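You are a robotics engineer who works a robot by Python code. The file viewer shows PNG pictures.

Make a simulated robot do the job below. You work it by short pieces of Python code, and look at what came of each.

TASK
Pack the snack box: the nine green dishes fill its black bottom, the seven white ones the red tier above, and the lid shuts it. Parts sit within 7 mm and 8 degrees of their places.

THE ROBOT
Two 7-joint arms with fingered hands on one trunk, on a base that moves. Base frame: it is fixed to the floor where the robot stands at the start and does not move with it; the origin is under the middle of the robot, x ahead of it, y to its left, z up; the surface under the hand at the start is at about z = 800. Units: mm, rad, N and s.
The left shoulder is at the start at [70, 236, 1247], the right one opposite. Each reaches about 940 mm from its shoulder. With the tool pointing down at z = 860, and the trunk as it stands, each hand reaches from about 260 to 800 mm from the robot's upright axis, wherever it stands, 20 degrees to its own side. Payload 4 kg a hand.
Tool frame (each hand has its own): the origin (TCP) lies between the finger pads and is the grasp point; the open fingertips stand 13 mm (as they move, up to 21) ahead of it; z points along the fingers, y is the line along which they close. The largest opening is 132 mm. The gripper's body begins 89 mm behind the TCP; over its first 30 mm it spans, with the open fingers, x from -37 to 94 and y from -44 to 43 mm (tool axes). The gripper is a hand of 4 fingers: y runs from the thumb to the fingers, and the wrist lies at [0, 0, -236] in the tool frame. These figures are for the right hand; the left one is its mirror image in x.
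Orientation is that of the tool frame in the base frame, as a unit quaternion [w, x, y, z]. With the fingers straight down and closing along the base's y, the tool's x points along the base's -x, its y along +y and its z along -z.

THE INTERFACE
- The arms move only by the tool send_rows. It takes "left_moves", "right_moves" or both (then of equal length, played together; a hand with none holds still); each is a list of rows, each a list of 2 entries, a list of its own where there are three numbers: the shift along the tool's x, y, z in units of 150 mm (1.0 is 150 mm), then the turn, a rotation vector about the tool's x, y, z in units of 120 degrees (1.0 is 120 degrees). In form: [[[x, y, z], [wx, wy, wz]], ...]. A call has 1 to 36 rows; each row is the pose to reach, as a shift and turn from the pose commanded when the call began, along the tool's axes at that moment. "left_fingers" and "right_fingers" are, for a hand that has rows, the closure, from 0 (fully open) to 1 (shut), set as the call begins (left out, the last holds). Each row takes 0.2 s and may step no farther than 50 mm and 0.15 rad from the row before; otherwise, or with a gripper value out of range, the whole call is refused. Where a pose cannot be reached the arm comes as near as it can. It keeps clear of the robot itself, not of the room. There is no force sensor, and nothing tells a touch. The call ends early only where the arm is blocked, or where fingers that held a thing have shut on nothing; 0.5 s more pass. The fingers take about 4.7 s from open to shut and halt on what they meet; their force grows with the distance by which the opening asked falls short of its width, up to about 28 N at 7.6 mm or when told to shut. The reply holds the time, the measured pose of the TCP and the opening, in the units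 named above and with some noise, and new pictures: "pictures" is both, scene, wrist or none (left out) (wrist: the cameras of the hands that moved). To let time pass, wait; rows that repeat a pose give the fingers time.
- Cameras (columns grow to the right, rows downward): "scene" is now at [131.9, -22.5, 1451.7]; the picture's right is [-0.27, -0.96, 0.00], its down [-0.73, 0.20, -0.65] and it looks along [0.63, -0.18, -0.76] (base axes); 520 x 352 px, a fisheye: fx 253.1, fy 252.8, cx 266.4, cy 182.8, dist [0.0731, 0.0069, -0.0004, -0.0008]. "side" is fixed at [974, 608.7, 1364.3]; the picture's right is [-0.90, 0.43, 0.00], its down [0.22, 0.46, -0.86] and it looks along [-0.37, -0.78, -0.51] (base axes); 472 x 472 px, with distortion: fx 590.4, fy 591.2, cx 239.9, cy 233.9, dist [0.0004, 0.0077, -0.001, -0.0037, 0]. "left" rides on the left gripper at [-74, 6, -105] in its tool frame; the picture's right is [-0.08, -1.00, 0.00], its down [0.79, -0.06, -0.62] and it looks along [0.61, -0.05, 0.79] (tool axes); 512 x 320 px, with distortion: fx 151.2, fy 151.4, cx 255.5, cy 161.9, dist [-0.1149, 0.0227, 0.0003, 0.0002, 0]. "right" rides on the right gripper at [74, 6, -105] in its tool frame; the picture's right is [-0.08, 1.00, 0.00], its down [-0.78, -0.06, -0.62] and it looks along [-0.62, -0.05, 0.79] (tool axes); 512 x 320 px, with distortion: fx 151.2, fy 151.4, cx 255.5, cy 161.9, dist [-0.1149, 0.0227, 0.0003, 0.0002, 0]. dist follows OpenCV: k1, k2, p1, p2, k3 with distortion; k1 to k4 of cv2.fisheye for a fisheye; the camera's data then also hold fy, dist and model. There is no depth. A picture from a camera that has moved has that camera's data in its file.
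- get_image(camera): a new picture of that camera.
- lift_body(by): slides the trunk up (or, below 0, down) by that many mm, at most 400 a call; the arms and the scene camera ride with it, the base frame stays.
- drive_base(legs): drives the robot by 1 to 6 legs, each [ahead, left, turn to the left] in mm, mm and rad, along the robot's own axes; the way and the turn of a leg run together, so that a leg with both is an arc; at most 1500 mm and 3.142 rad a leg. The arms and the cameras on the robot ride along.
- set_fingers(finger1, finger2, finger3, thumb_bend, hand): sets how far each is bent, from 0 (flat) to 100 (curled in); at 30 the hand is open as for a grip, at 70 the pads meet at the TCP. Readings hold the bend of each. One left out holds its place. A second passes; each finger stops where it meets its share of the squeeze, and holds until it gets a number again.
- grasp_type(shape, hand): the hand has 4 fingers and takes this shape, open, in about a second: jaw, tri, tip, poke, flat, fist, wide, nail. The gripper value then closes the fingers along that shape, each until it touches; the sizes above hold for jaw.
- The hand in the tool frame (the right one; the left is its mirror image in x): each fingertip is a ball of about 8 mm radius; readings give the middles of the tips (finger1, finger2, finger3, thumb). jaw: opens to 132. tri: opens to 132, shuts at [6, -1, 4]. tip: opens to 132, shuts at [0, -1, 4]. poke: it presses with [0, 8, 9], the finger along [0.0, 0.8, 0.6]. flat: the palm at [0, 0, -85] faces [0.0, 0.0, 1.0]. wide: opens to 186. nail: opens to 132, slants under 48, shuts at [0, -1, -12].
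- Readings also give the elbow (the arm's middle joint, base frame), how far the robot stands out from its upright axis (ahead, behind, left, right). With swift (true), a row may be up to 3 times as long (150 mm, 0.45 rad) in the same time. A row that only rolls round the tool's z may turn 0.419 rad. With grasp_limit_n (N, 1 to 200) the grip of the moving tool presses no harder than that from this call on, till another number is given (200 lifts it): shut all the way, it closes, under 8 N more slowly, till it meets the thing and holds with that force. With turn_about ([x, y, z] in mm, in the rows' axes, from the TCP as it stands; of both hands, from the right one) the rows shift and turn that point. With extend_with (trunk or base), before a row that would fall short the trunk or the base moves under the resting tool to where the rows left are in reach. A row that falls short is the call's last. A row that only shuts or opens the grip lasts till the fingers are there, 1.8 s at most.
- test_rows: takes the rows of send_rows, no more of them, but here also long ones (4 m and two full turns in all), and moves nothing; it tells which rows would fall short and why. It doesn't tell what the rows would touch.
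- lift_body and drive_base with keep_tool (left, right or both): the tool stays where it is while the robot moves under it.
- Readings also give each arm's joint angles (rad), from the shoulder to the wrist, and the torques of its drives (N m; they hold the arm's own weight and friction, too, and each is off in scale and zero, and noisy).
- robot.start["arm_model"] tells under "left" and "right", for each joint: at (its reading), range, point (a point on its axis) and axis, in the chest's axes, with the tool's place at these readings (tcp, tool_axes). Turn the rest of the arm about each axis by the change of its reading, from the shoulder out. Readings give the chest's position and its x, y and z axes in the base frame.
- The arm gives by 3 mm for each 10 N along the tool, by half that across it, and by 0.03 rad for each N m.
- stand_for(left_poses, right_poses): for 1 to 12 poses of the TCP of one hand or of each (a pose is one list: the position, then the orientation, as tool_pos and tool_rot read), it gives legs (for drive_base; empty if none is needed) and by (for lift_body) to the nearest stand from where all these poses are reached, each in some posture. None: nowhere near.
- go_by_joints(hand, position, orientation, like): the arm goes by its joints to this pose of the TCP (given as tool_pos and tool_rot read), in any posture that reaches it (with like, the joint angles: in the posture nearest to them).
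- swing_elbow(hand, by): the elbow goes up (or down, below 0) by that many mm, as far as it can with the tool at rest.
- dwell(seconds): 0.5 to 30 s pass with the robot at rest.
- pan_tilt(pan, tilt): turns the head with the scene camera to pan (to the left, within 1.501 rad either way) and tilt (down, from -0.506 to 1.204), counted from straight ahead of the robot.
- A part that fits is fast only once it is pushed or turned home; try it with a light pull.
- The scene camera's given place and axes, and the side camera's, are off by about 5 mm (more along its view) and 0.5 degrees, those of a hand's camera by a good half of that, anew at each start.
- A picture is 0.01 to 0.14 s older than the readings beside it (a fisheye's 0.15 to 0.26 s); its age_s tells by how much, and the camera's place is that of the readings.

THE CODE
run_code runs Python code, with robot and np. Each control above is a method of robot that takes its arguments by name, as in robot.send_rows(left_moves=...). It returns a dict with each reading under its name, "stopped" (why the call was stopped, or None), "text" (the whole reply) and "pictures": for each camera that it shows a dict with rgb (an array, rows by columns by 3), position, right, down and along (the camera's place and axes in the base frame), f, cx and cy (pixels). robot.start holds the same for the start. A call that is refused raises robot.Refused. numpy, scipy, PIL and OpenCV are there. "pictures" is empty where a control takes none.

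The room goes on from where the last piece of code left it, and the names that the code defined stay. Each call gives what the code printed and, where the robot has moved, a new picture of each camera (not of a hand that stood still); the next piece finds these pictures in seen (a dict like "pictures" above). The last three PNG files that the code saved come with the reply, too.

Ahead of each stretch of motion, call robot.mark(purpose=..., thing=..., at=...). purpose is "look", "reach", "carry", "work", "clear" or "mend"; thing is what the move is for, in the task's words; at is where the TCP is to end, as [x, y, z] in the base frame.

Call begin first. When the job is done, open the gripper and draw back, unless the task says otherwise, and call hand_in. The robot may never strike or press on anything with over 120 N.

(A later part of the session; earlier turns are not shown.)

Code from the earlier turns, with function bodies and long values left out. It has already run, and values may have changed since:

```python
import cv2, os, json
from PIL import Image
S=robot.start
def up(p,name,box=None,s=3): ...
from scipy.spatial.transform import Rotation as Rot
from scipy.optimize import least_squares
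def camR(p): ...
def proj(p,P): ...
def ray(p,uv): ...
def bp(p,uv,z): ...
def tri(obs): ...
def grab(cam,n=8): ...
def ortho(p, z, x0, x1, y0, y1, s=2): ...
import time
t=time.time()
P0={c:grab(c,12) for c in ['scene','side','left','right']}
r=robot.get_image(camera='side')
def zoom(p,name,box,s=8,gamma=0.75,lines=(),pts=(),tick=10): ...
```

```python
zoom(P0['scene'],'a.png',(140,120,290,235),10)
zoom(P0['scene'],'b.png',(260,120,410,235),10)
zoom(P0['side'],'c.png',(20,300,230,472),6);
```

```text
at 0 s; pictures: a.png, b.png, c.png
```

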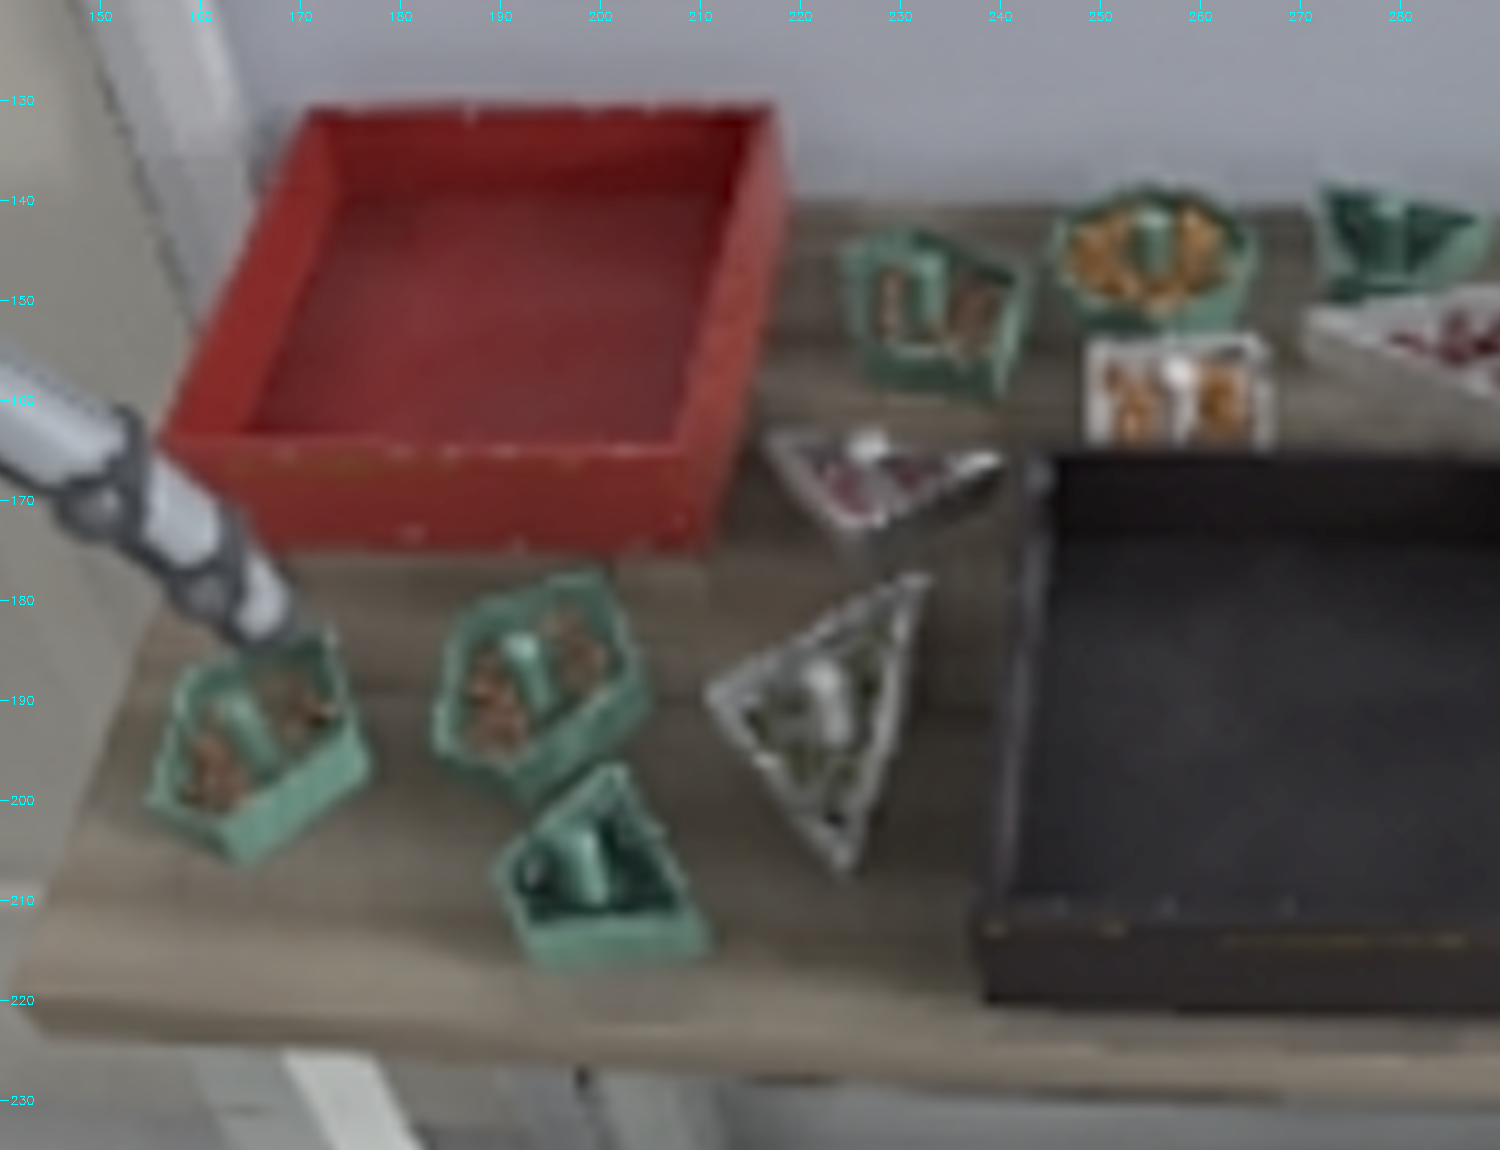

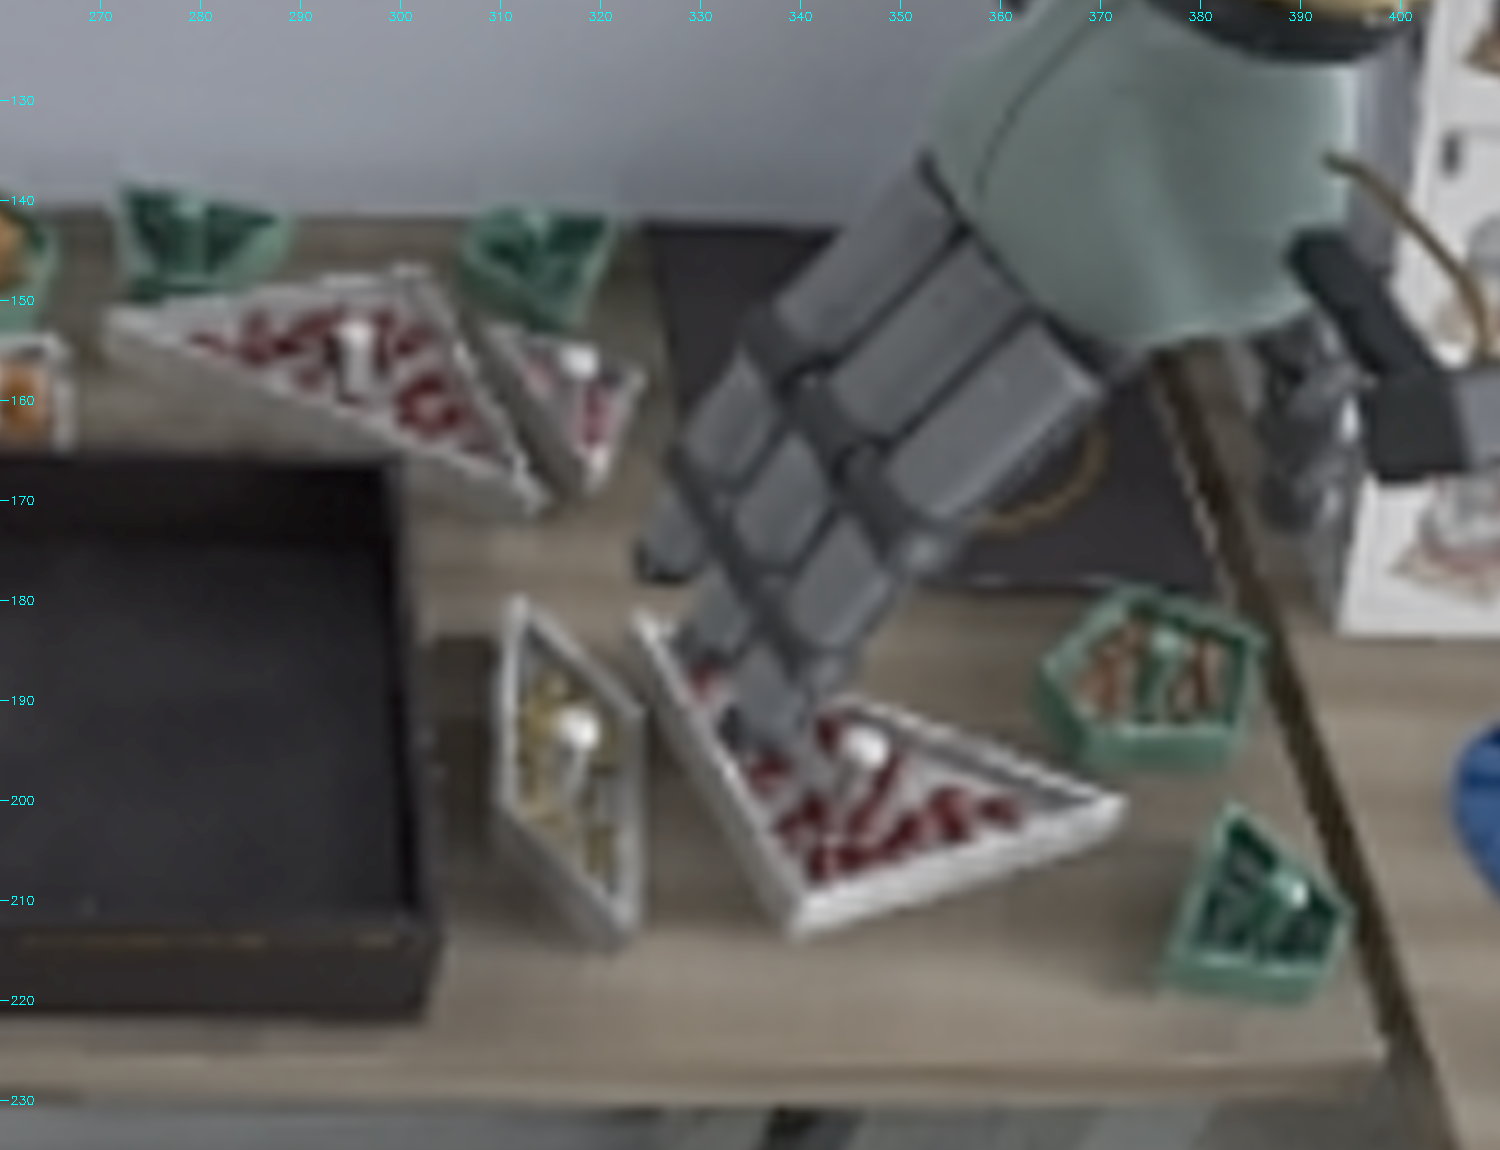

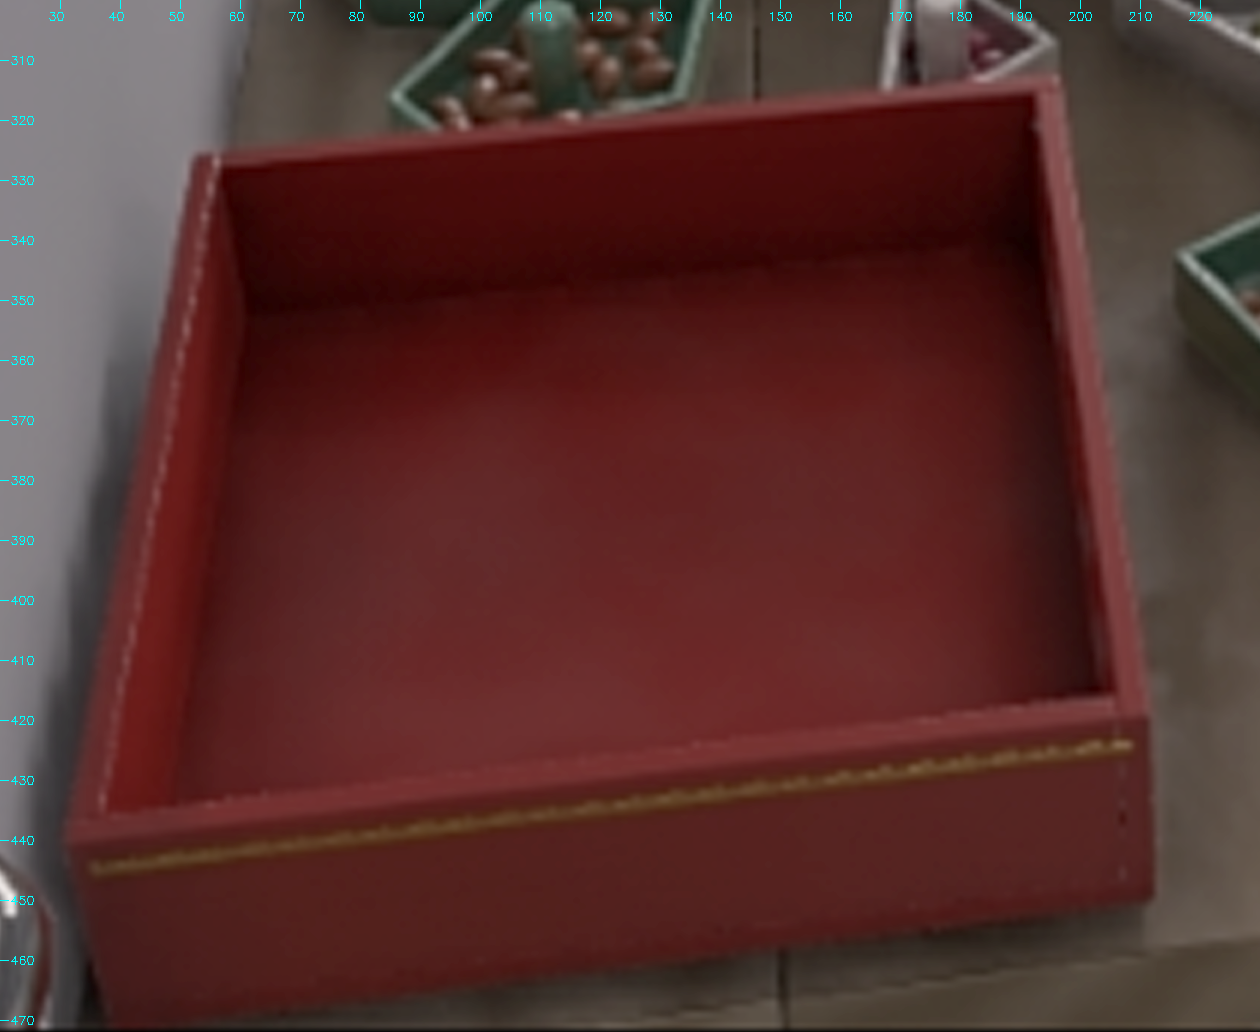

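```python
zoom(P0['right'],'d.png',(155,85,305,220),10)
zoom(P0['left'],'e.png',(230,0,512,160),5)
zoom(P0['side'],'f.png',(70,150,190,220),10);
```

```text
at 0 s; pictures: d.png, e.png, f.png
```

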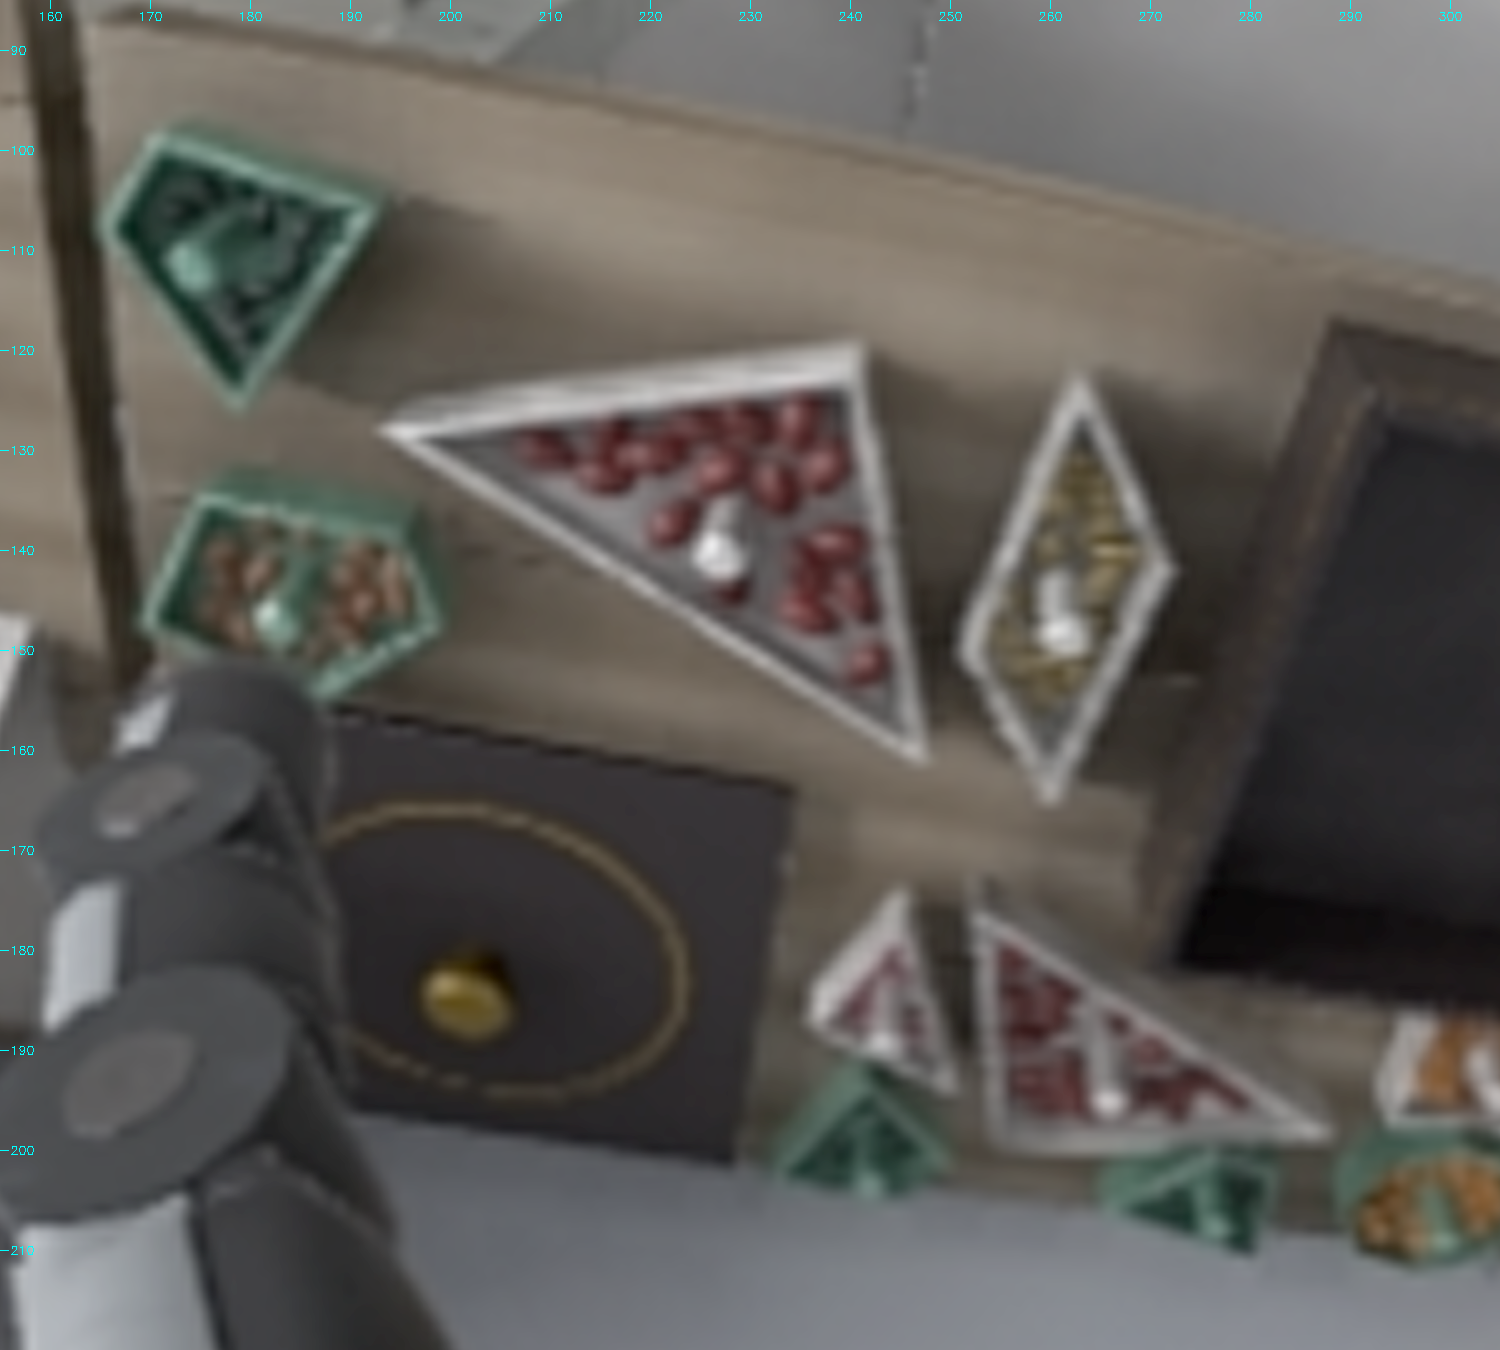

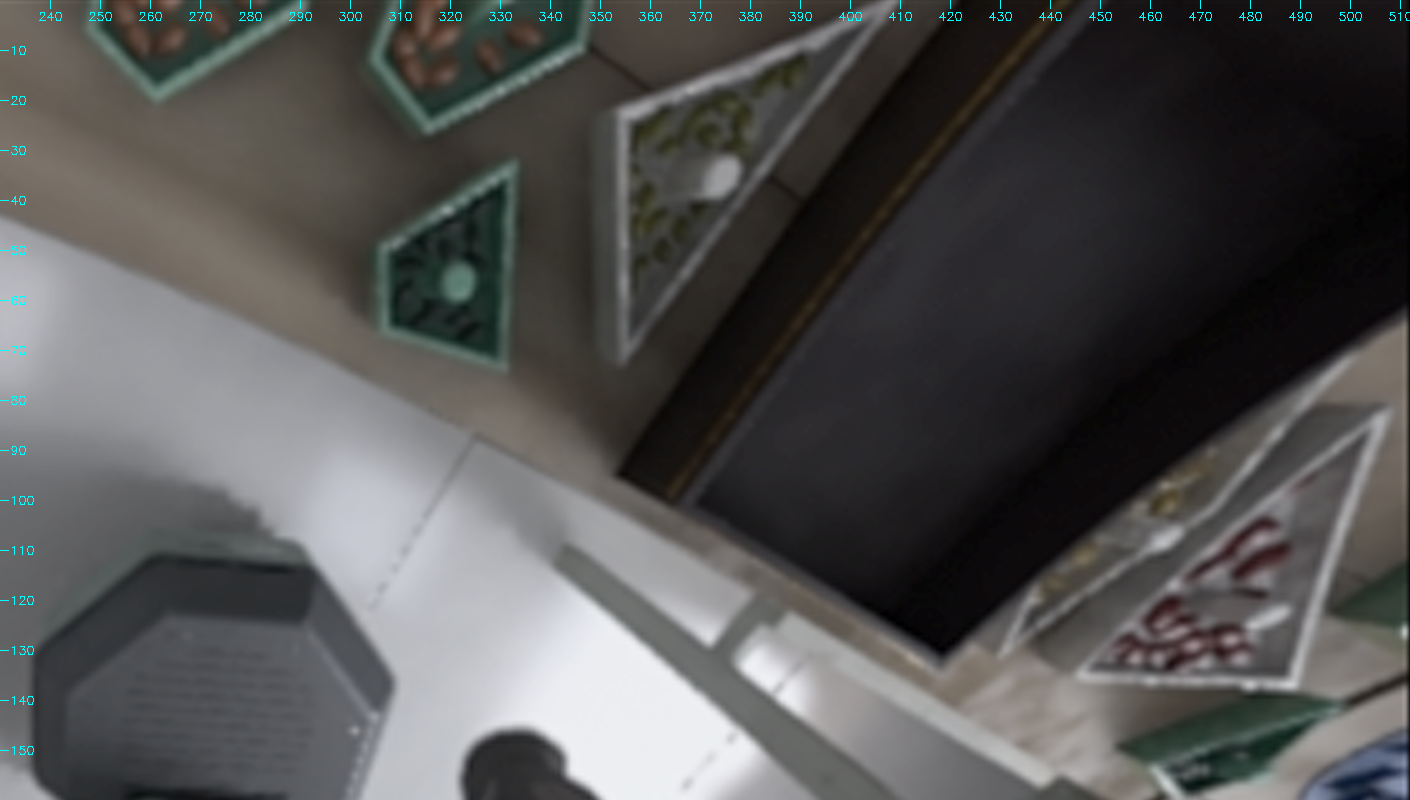

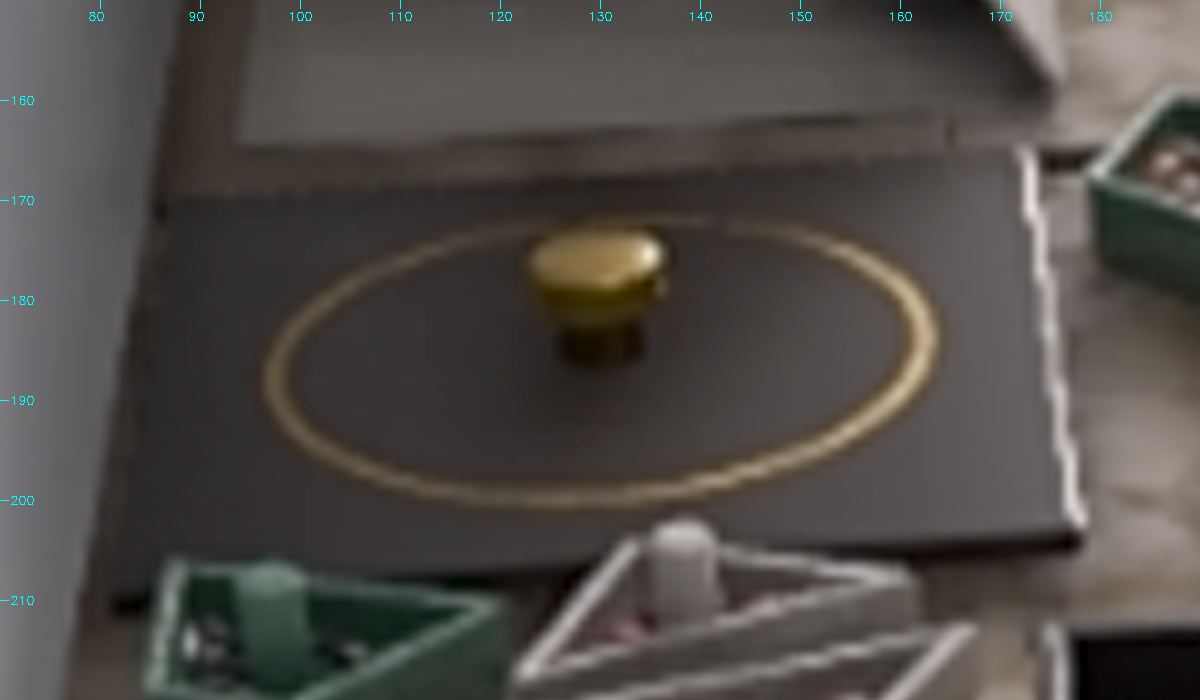

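```python
def Z(o,s): return lambda a,b:(o[0]+a/s,o[1]+b/s)
sa,sb,sc,sd,sf=Z((190,280),8),Z((60,190),8),Z((160,150),8),Z((20,300),6),Z((70,150),10)
ca,cb=Z((140,120),10),Z((260,120),10); rd=Z((155,85),10); le=Z((230,0),5)
OB={ # name: (height class, {cam:uv})
'M':('peg',dict(side=sa(445,108),scene=ca(820,675),left=le(722,177))),
'K1':('peg',dict(side=sa(883,298),scene=ca(575,840),left=le(457,282))),
'P2':('peg',dict(side=sa(489,467),scene=ca(518,645))),
'P1':('peg',dict(side=sa(768,835),scene=ca(232,706))),
'K3':('peg',dict(side=sb(297,143),scene=cb(543,222),right=rd(870,1187))),
'S2':('peg',dict(side=sb(625,107),scene=cb(582,360),right=rd(885,1043))),
'B1':('peg',dict(side=sb(571,275),scene=cb(357,333),right=rd(1108,1100))),
'K2':('peg',dict(side=sb(265,432),scene=cb(190,208),right=rd(1215,1227))),
'O':('peg',dict(side=sb(285,665),scene=ca(1153,218),right=rd(1443,1238))),
'Q':('peg',dict(side=sb(704,590),scene=ca(1180,372))),
'P3':('peg',dict(side=sb(413,897),scene=ca(925,262))),
'S1':('peg',dict(side=sb(935,878),scene=ca(868,443))),
'P4':('peg',dict(side=sc(286,86),scene=cb(1170,642),right=rd(276,622))),
'K4':('peg',dict(side=sc(626,45),scene=cb(1293,886),right=rd(192,268))),
'B2':('peg',dict(side=sc(497,257),scene=cb(866,747),right=rd(719,553),left=le(1270,617))),
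'G':('peg',dict(side=sc(529,417),scene=cb(577,728),right=rd(1062,633),left=le(1163,540))),
'r1':('rim',dict(side=sa(652,379),scene=ca(615,768),left=le(513,167))),
'r2':('rim',dict(side=sa(912,226),left=le(502,365))),
'r3':('rim',dict(side=sa(1028,390),left=le(385,332))),
'r4':('rim',dict(side=sa(920,460),left=le(383,247),scene=ca(497,862))),
'r5':('rim',dict(side=sa(466,303),left=le(622,114),scene=ca(712,694))),
'r6':('rim',dict(side=sa(707,497),left=le(428,127))),
'r7':('rim',dict(side=sa(692,610),left=le(376,62),scene=ca(438,722))),
'r8':('rim',dict(side=sa(1005,861),left=le(157,95))),
'r9':('rim',dict(side=sb(362,288),scene=cb(415,270),right=rd(1003,1145))),
'r10':('rim',dict(side=sc(703,329),scene=cb(805,905),right=rd(857,374),left=le(1085,677))),
'r11':('rim',dict(side=sc(502,160),scene=cb(1120,800),right=rd(395,431),left=le(1295,683))),
'r12':('rim',dict(side=sc(283,428),right=rd(920,752),left=le(1382,415))),
'bFL':('box',dict(side=sc(1125,888),scene=ca(975,925),left=le(678,505))),
'bFR':('box',dict(side=sc(932,440),scene=cb(443,930),left=le(943,672))),
'bBL':('box',dict(side=sc(160,965),scene=ca(1028,445))),
'bBR':('box',dict(side=sc(110,497),scene=cb(405,452))),
'bFLb':('tab',dict(side=sc(1110,1087),scene=ca(985,1003),left=le(617,473))),
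'bFRb':('tab',dict(scene=cb(424,1020),right=rd(1333,318))),
'rFL':('red',dict(side=sd(1148,717),scene=ca(158,452))),
'rFR':('red',dict(side=sd(1057,77),scene=ca(697,457))),
'rBL':('red',dict(side=sd(65,843),scene=ca(305,105))),
'rBR':('red',dict(side=sd(195,155),scene=ca(778,100))),
'knob':('knob',dict(side=sf(598,258),right=rd(465,1002))),
'lFL':('lid',dict(side=sf(1086,528),right=rd(795,795))),
'lBL':('lid',dict(side=sf(110,592),right=rd(735,1166),scene=cb(645,222))),
}
def adj(p,d):
    q=dict(p); R=camR(p)@Rot.from_rotvec(d[3:]).as_matrix().T
    q['position']=p['position']+d[:3]; q['right'],q['down'],q['along']=R; return q
cams=['scene','side','left','right']; cls=['peg','rim','box','tab','red','knob','lid']
names=list(OB)
X0=np.array([tri([(P0[c],np.array(uv)) for c,uv in OB[n][1].items()])[0] for n in names])
for n,X in zip(names,X0): print(n,X.round(1))
def res(x):
    d=x[:24].reshape(4,6); h=x[24:31]; xy=x[31:].reshape(-1,2)
    C={c:adj(P0[c],d[i]) for i,c in enumerate(cams)}; r=[]
    for n,q in zip(names,xy):
        for c,uv in OB[n][1].items(): r+=list((proj(C[c],[*q,h[cls.index(OB[n][0])]])-uv)/0.35)
    for i,c in enumerate(cams):
        k=1 if i<2 else .6
        r+=list(d[i,:3]/(4*k))+list(d[i,3:]/(0.007*k))
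    return np.array(r)
x0=np.r_[np.zeros(24),[836,824,845,800,850,830,810],X0[:,:2].ravel()]
s=least_squares(res,x0,loss='soft_l1',x_scale='jac')
cov=np.linalg.inv(s.jac.T@s.jac); sdv=np.sqrt(np.diag(cov))
np.set_printoptions(suppress=True,linewidth=160,precision=3)
print(s.x[:24].reshape(4,6)); print(dict(zip(cls,s.x[24:31].round(1))),sdv[24:33]); print(np.sqrt(np.mean(s.fun**2)))
XY0=dict(zip(names,s.x[31:].reshape(-1,2))); print({k:v.round(1).tolist() for k,v in XY0.items()})
C0={c:adj(P0[c],s.x[i*6:i*6+6]) for i,c in enumerate(cams)}; H0=dict(zip(cls,s.x[24:31])); D0=s.x[:24].reshape(4,6)
Image.fromarray(ortho(C0['side'],H0['rim'],400,1000,-580,250,2)).save('a.png')
```

```text
M [658.4 -26.5 841.8]
K1 [614.   57.  842.6]
P2 [697.7  67.3 843.3]
P1 [697.  162.6 844.3]
K3 [ 792.2 -398.8  837.8]
S2 [ 717.  -382.9  837.5]
B1 [ 752.1 -310.   837. ]
K2 [ 830.8 -272.2  837.7]
O [ 848.3 -184.3  837.5]
Q [ 765.1 -171.2  839.5]
P3 [845.1 -94.3 841.9]
S1 [757.5 -58.5 841.9]
P4 [ 540.5 -526.5  836.5]
K4 [ 442.3 -513.1  835.5]
B2 [ 530.7 -402.1  835.3]
G [ 561.8 -314.8  836.1]
r1 [651.6  42.6 827.3]
r2 [589.3  24.9 828.7]
r3 [594.8  73.9 828.9]
r4 [621.7  83.3 829.9]
r5 [672.1   9.  827.3]
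r6 [659.1  74.  828. ]
r7 [675.8  98.6 832.5]
r8 [657.6 166.6 827.1]
r9 [ 791.5 -349.2  823.6]
r10 [ 489.8 -362.6  823.7]
r11 [ 494.1 -482.1  822.8]
r12 [ 608.2 -360.5  823.5]
bFL [548.8 -55.4 850.6]
bFR [ 493.2 -238.6  851.3]
bBL [ 731.7 -110.6  852.9]
bBR [ 675.7 -295.5  852.5]
bFLb [550.3 -54.1 804.7]
bFRb [ 499.3 -240.8  789.6]
rFL [806.1 185.9 860.4]
rFR [ 7.504e+02 -2.000e-01  8.574e+02]
rBL [988.7 131.8 863.2]
rBR [934.1 -53.5 860.2]
knob [ 693.7 -521.6  833.9]
lFL [ 630.6 -401.8  813.1]
lBL [ 812.5 -456.5  810.5]
[[ 6.51   0.496 -6.402 -0.012  0.005  0.003]
 [ 2.927  3.04  -5.245 -0.002  0.001 -0.003]
 [-0.202 -1.192  1.369  0.001 -0.004  0.001]
 [-3.006  0.018  1.351  0.001  0.002  0.001]]
{'peg': np.float64(834.5), 'rim': np.float64(821.0), 'box': np.float64(847.8), 'tab': np.float64(799.0), 'red': np.float64(850.9), 'knob': np.float64(830.3), 'lid': np.float64(808.4)} [2.986 3.033 2.969 3.186 3.091 3.162 3.169 2.39  2.042]
0.7954295173268069
{'M': [659.0, -31.0], 'K1': [614.2, 53.1], 'P2': [697.1, 62.9], 'P1': [696.6, 158.0], 'K3': [792.3, -399.5], 'S2': [717.0, -383.6], 'B1': [752.1, -310.3], 'K2': [830.5, -272.4], 'O': [847.8, -183.9], 'Q': [765.2, -173.6], 'P3': [845.2, -98.0], 'S1': [757.2, -62.2], 'P4': [540.2, -527.6], 'K4': [442.2, -513.2], 'B2': [531.0, -402.7], 'G': [561.7, -315.4], 'r1': [652.7, 39.3], 'r2': [588.6, 21.9], 'r3': [594.3, 71.7], 'r4': [621.9, 79.6], 'r5': [672.9, 5.6], 'r6': [659.8, 72.3], 'r7': [675.4, 95.1], 'r8': [658.8, 166.9], 'r9': [791.3, -349.3], 'r10': [490.4, -364.6], 'r11': [494.2, -483.3], 'r12': [608.3, -360.6], 'bFL': [549.5, -57.7], 'bFR': [493.5, -241.5], 'bBL': [732.1, -113.5], 'bBR': [675.4, -297.6], 'bFLb': [550.3, -57.7], 'bFRb': [493.6, -241.7], 'rFL': [806.3, 182.8], 'rFR': [750.3, -1.8], 'rBL': [990.3, 126.2], 'rBR':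 [934.5, -58.2], 'knob': [692.7, -521.9], 'lFL': [629.5, -401.5], 'lBL': [812.9, -457.4]}
at 0 s; pictures: a.png
```

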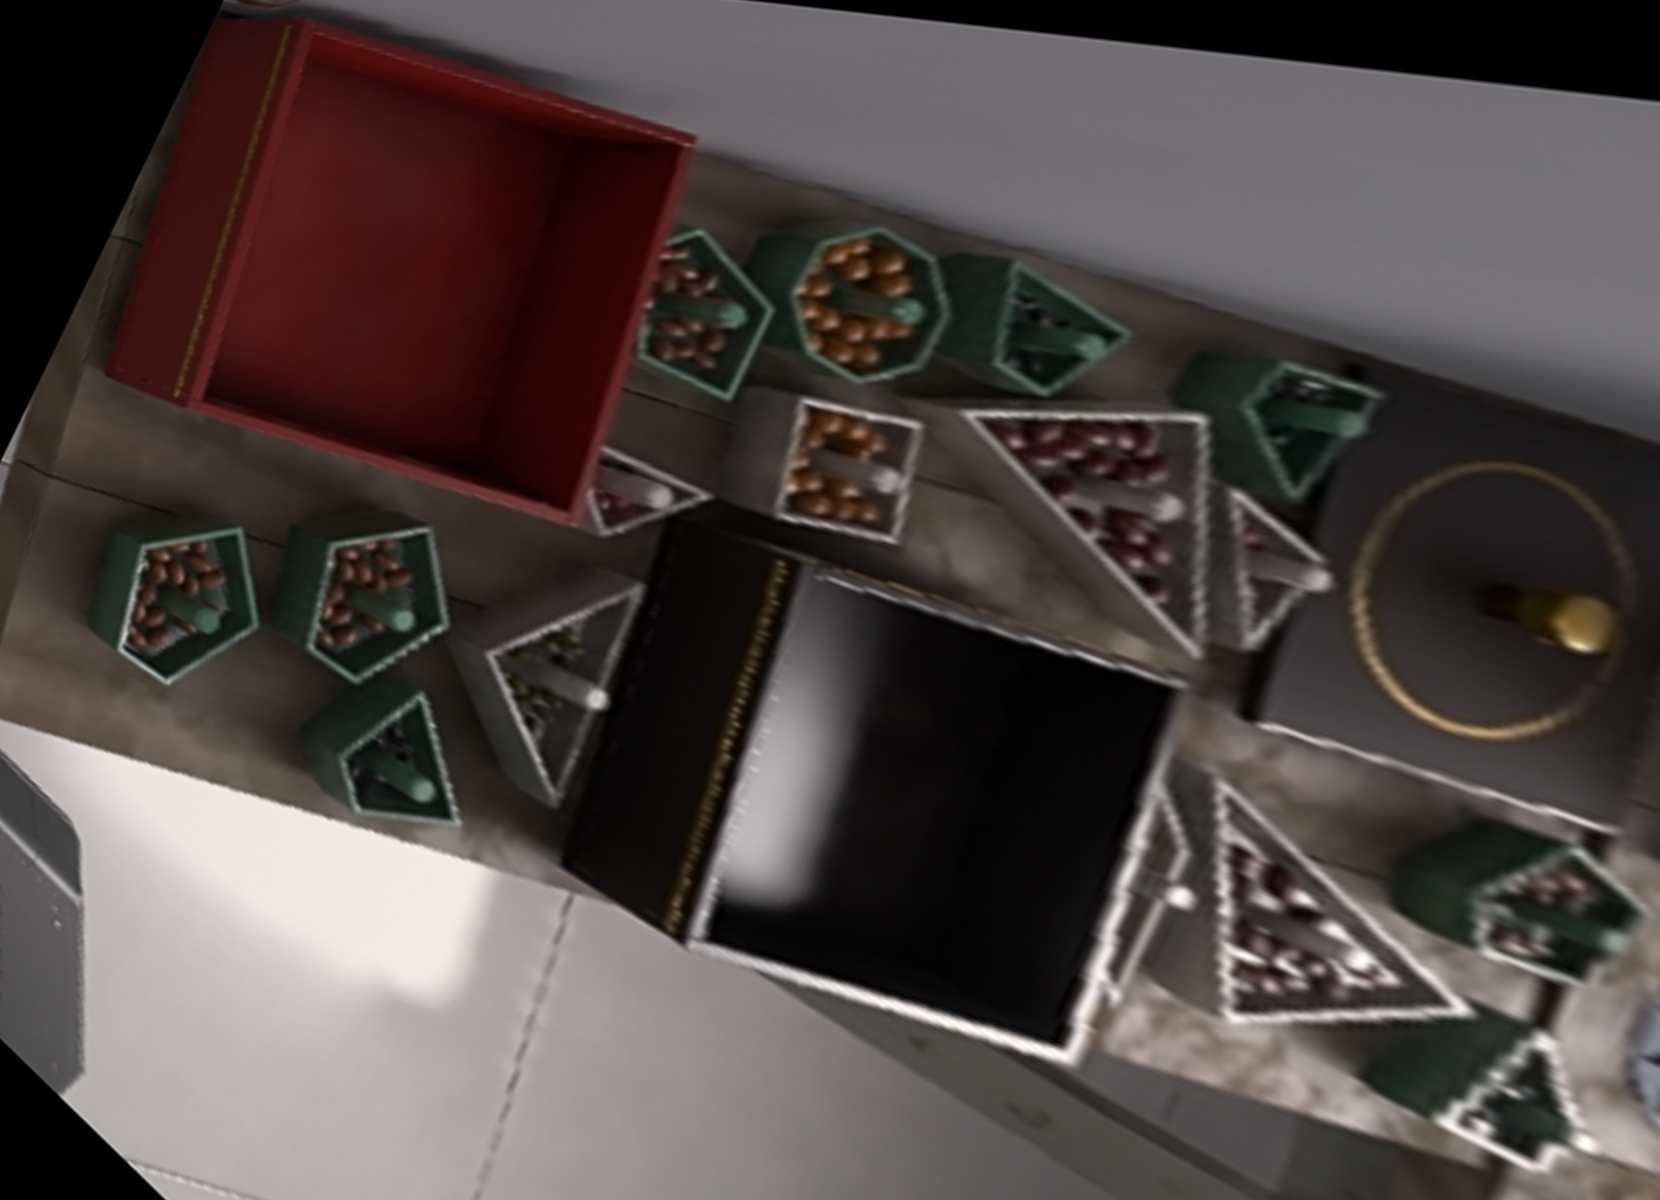

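```python
for i in range(3):
    r=robot.get_image(camera='left'); p=r['pictures']['left']; print(list(r.keys()),p['position'],p['along'].round(4))
print([m for m in dir(robot) if not m.startswith('_')])
import inspect
for m in ['send_rows','test_rows','drive_base','grasp_type','go_by_joints','mark','stand_for']:
    try: print(m,inspect.signature(getattr(robot,m)))
    except Exception as e: print(m,e)
zoom(P0['scene'],'a.png',(0,0,520,352),3,tick=20)
zoom(P0['right'],'b.png',(0,0,512,320),3,tick=20)
zoom(P0['side'],'c.png',(0,0,472,472),3,tick=20);
```

```text
['stopped', 'text', 'taken', 'pictures'] [ 609.4  173.7 1148.3] [-0.616 -0.048 -0.787]
['stopped', 'text', 'taken', 'pictures'] [ 609.4  173.7 1148.3] [-0.616 -0.048 -0.787]
['stopped', 'text', 'taken', 'pictures'] [ 609.4  173.7 1148.3] [-0.616 -0.048 -0.787]
['Refused', 'start']
send_rows (**given)
test_rows (**given)
drive_base (**given)
grasp_type (**given)
go_by_joints (**given)
mark (**given)
stand_for (**given)
at 0 s; pictures: a.png, b.png, c.png
```

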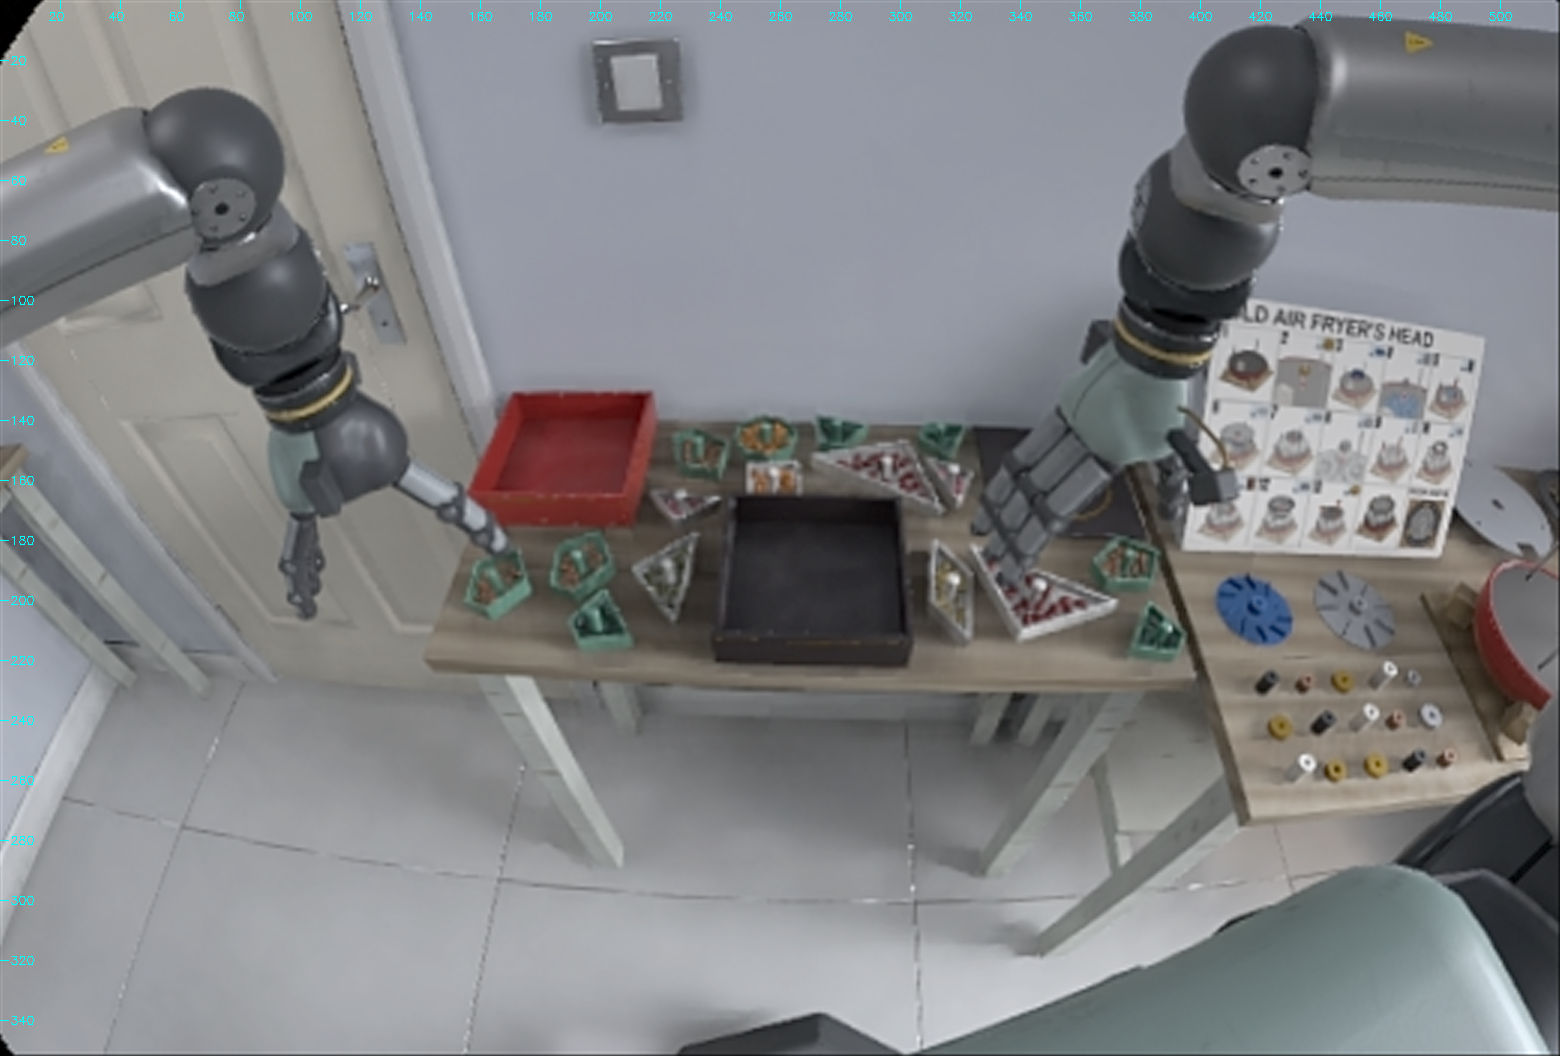

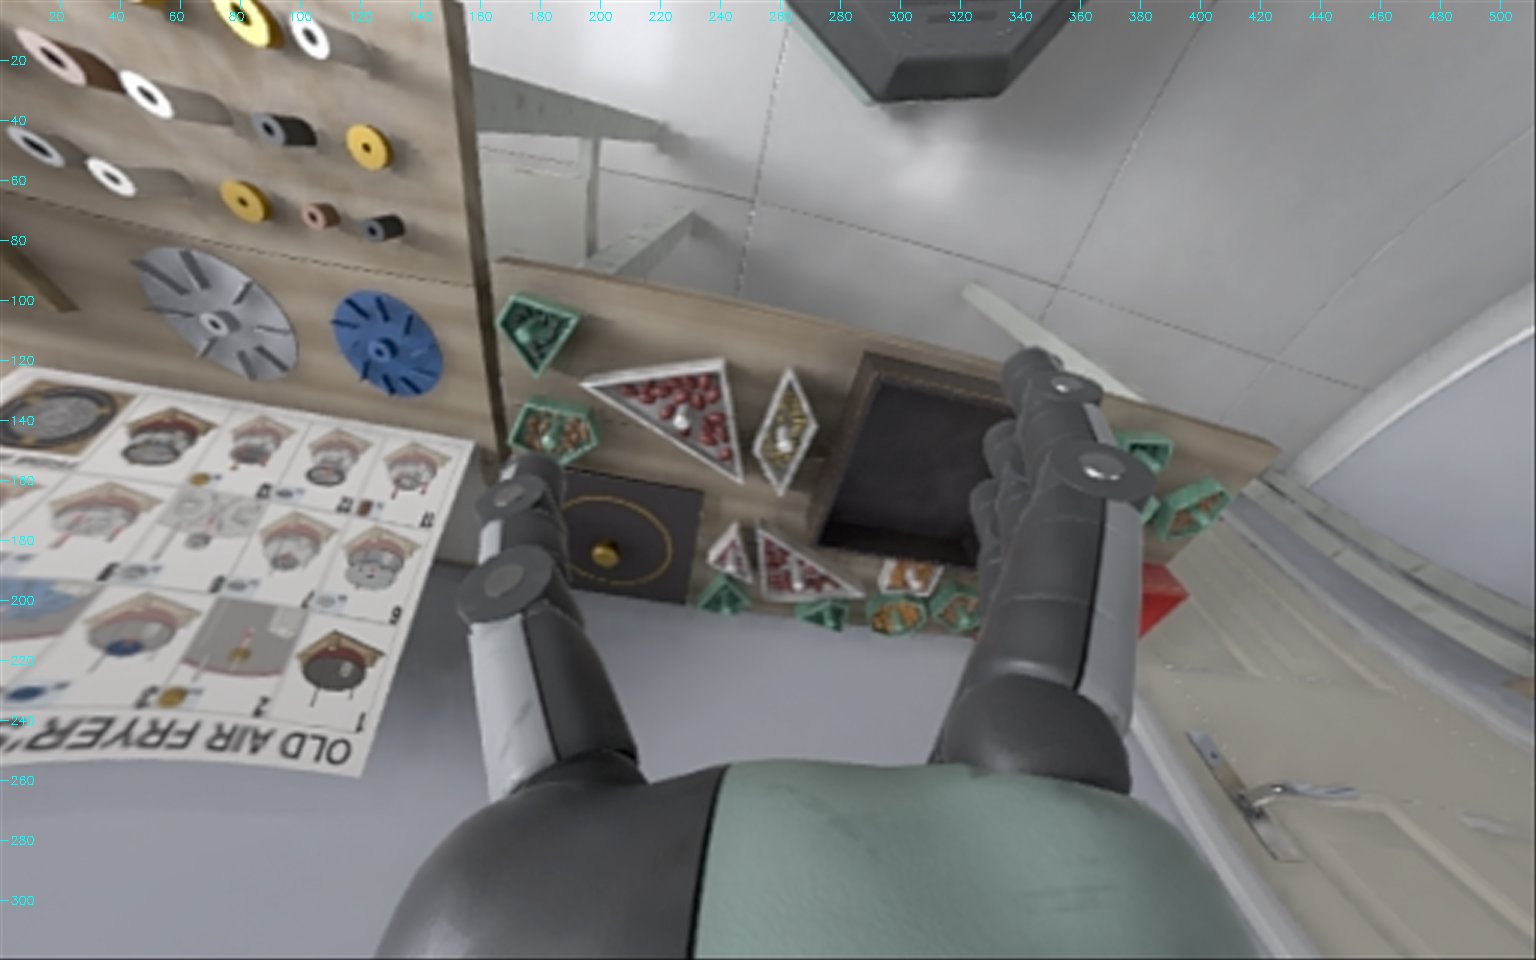

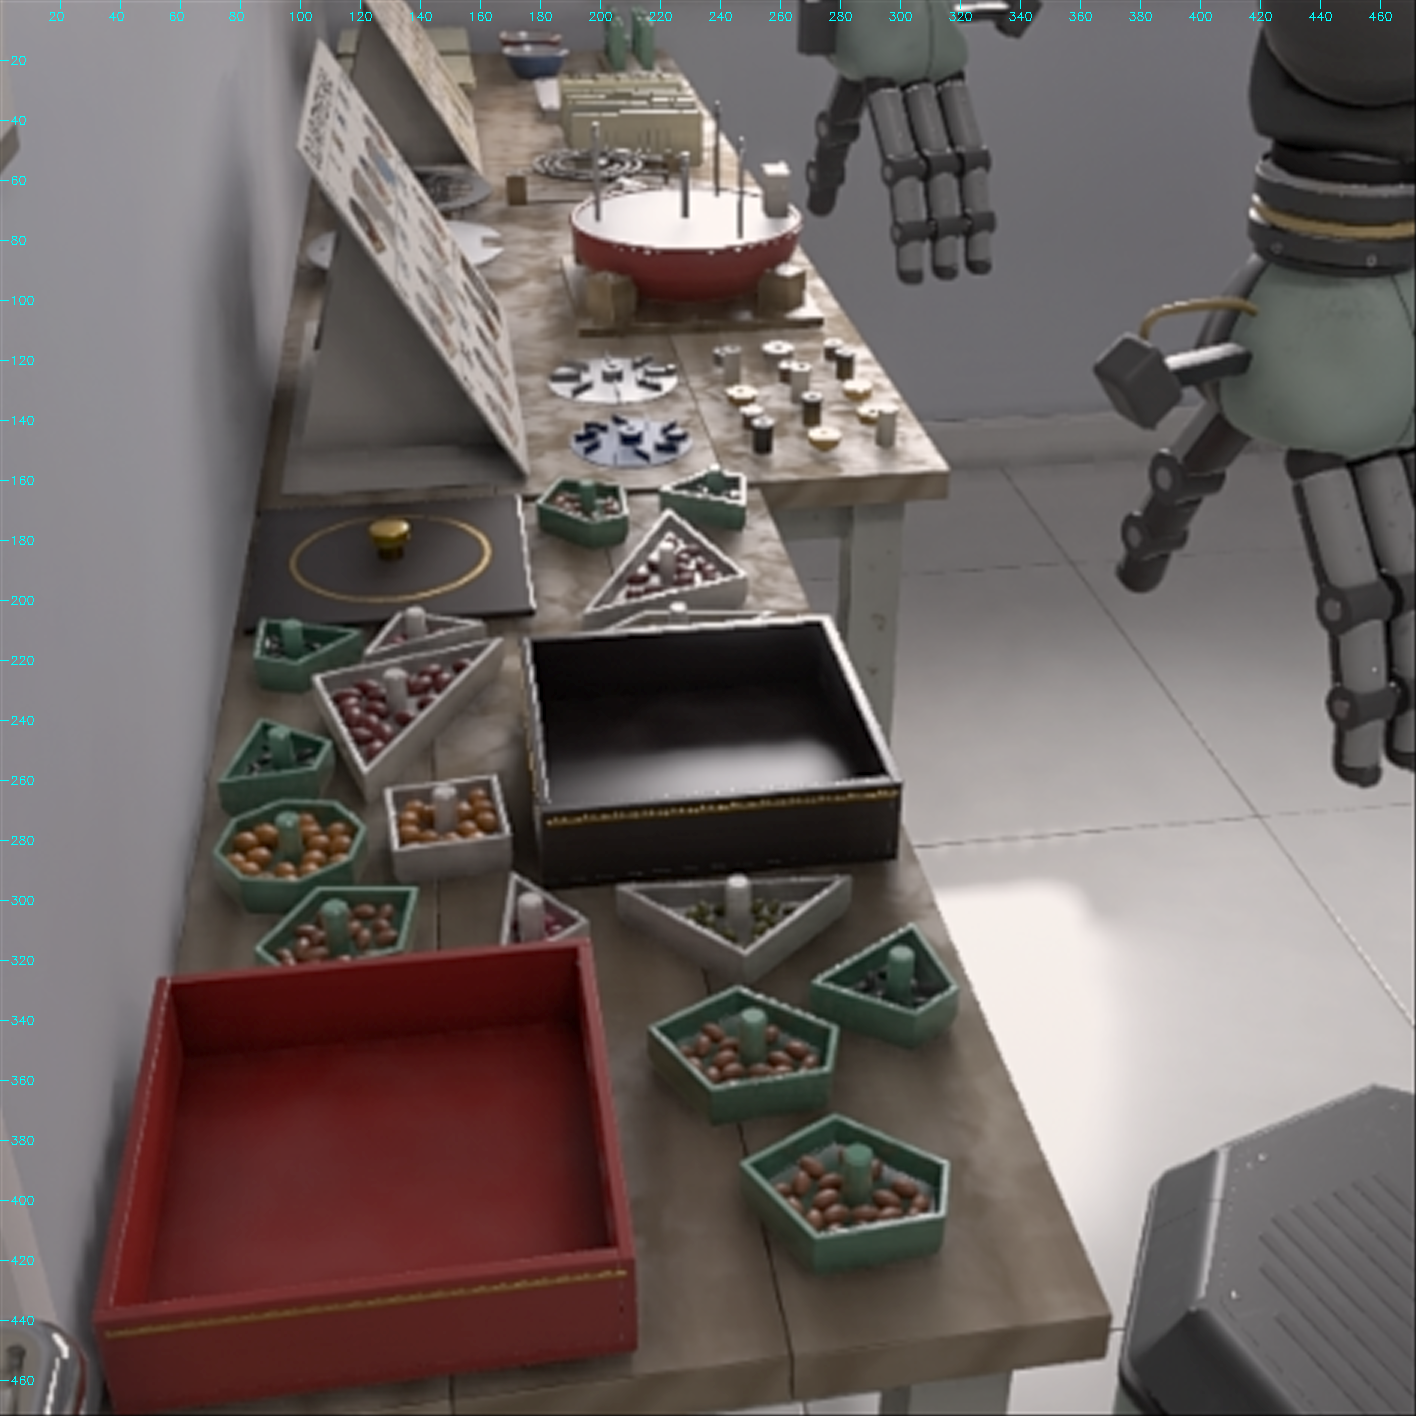

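```python
TH=np.radians(-17.0)
def R2(a): return np.array([[np.cos(a),-np.sin(a)],[np.sin(a),np.cos(a)]])
def toT(P): P=np.array(P,float); P[...,:2]=P[...,:2]@R2(TH); return P
def frT(P): P=np.array(P,float); P[...,:2]=P[...,:2]@R2(TH).T; return P
z3=Z((0,0),3)
print('table back',toT(bp(C0['side'],[z3(168,975),z3(258,510)],799)),toT(bp(C0['scene'],[z3(680,421),z3(900,426)],799)))
print('table corner',toT(bp(C0['side'],[z3(1110,1315),z3(762,490),z3(948,468)],799)))
print('skirting',toT(bp(C0['scene'],[z3(700,714),z3(900,717)],0)))
X,e=tri([(C0['scene'],np.array(z3(372,288))),(C0['right'],np.array(z3(1252,803)))]); print('handle',toT(X),e)
X,e=tri([(C0['side'],np.array(z3(320,42))),(C0['scene'],np.array(z3(1486,338)))]); print('poster top right',toT(X),e)
X,e=tri([(C0['side'],np.array(z3(298,148))),(C0['right'],np.array(z3(360,778)))]); print('poster top left',toT(X),e)
X,e=tri([(C0['side'],np.array(z3(15,155))),(C0['scene'],np.array(z3(683,121)))]); print('switch',toT(X),e)
for n in names[:16]: print(n,toT(XY0[n]).round(1))

def centroid(V):
    x,y=V.T; c=x*np.roll(y,-1)-np.roll(x,-1)*y; return np.array([((x+np.roll(x,-1))*c).sum(),((y+np.roll(y,-1))*c).sum()])/(3*c.sum())
def inset(V,d):
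    E=np.roll(V,-1,0)-V; E/=np.linalg.norm(E,axis=1)[:,None]; N=np.stack([-E[:,1],E[:,0]],1); Np=np.roll(N,1,0)
    return V+d*(N+Np)/(1+(N*Np).sum(1))[:,None]
t8=np.tan(np.pi/8)
def cell(k,L,a):
    h=L/2
    if k=='K': V=[[a,-a*t8],[h,-h*t8],[h,h*t8],[a,a*t8]]   # +x = outward
    elif k=='P': V=np.array([[a,a*t8],[h,h*t8],[h,h],[h*t8,h],[a*t8,a]])@R2(-np.pi/4).T
    elif k=='O': V=[[a/np.cos(np.pi/8)*np.cos(t),a/np.cos(np.pi/8)*np.sin(t)] for t in np.pi/8+np.arange(8)*np.pi/4]
    elif k in 'BMS':
        q={'B':h,'M':h/np.sqrt(2),'S':h/2}[k]; V=[[0,0],[q,-q],[q,q]]   # +x = toward hypotenuse
    elif k=='Q': q=h/np.sqrt(2)/2; V=[[q,-q],[q,q],[-q,q],[-q,-q]]
    elif k=='G': V=[[0,0],[h,0],[h+GS*h/2,h/2],[GS*h/2,h/2]]  # x along long side
    return np.array(V,float)
print('G corners',toT(bp(C0['right'],[rd(1078,382),rd(1168,570),rd(1049,795),rd(968,655)],821)))
Image.fromarray(ortho(C0['scene'],H0['rim'],400,1000,-580,250,2)).save('a.png')
```

```text
table back [[ 921.671  149.265  799.   ]
 [ 917.906 -412.45   799.   ]] [[ 913.088  189.4    799.   ]
 [ 914.288 -102.84   799.   ]]
table corner [[ 531.544  420.754  799.   ]
 [ 530.656 -393.292  799.   ]
 [ 374.585 -414.451  799.   ]]
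skirting [[ 907.025  232.604    0.   ]
 [ 913.618 -195.843    0.   ]]
handle [ 901.448  552.911 1026.421] [array([ 0.1, -0.6]), array([ 0. , -0.6])]
poster top right [ 860.84  -860.028 1061.19 ] [array([-0.4, -0.9]), array([-0.2,  0.6])]
poster top left [ 857.743 -434.14  1064.233] [array([-0.2, -0.8]), array([ 0.6, -0.7])]
switch [ 916.213  153.107 1196.853] [array([-0.1, -0.2]), array([-0. ,  0.1])]
M [639.3 163. ]
K1 [571.8 230.4]
P2 [648.3 264. ]
P1 [620.  354.8]
K3 [ 874.4 -150.4]
S2 [ 797.8 -157.2]
B1 [809.9 -76.8]
K2 [873.8 -17.6]
O [864.5  72. ]
Q [782.6  57.7]
P3 [836.9 153.4]
S1 [742.3 161.9]
P4 [ 670.8 -346.6]
K4 [ 572.9 -361.5]
B2 [ 625.5 -229.9]
G [ 629.4 -137.4]
G corners [[ 565.203 -149.7    821.   ]
 [ 612.07  -112.939  821.   ]
 [ 694.293 -125.961  821.   ]
 [ 650.485 -159.775  821.   ]]
at 0 s; pictures: a.png
```

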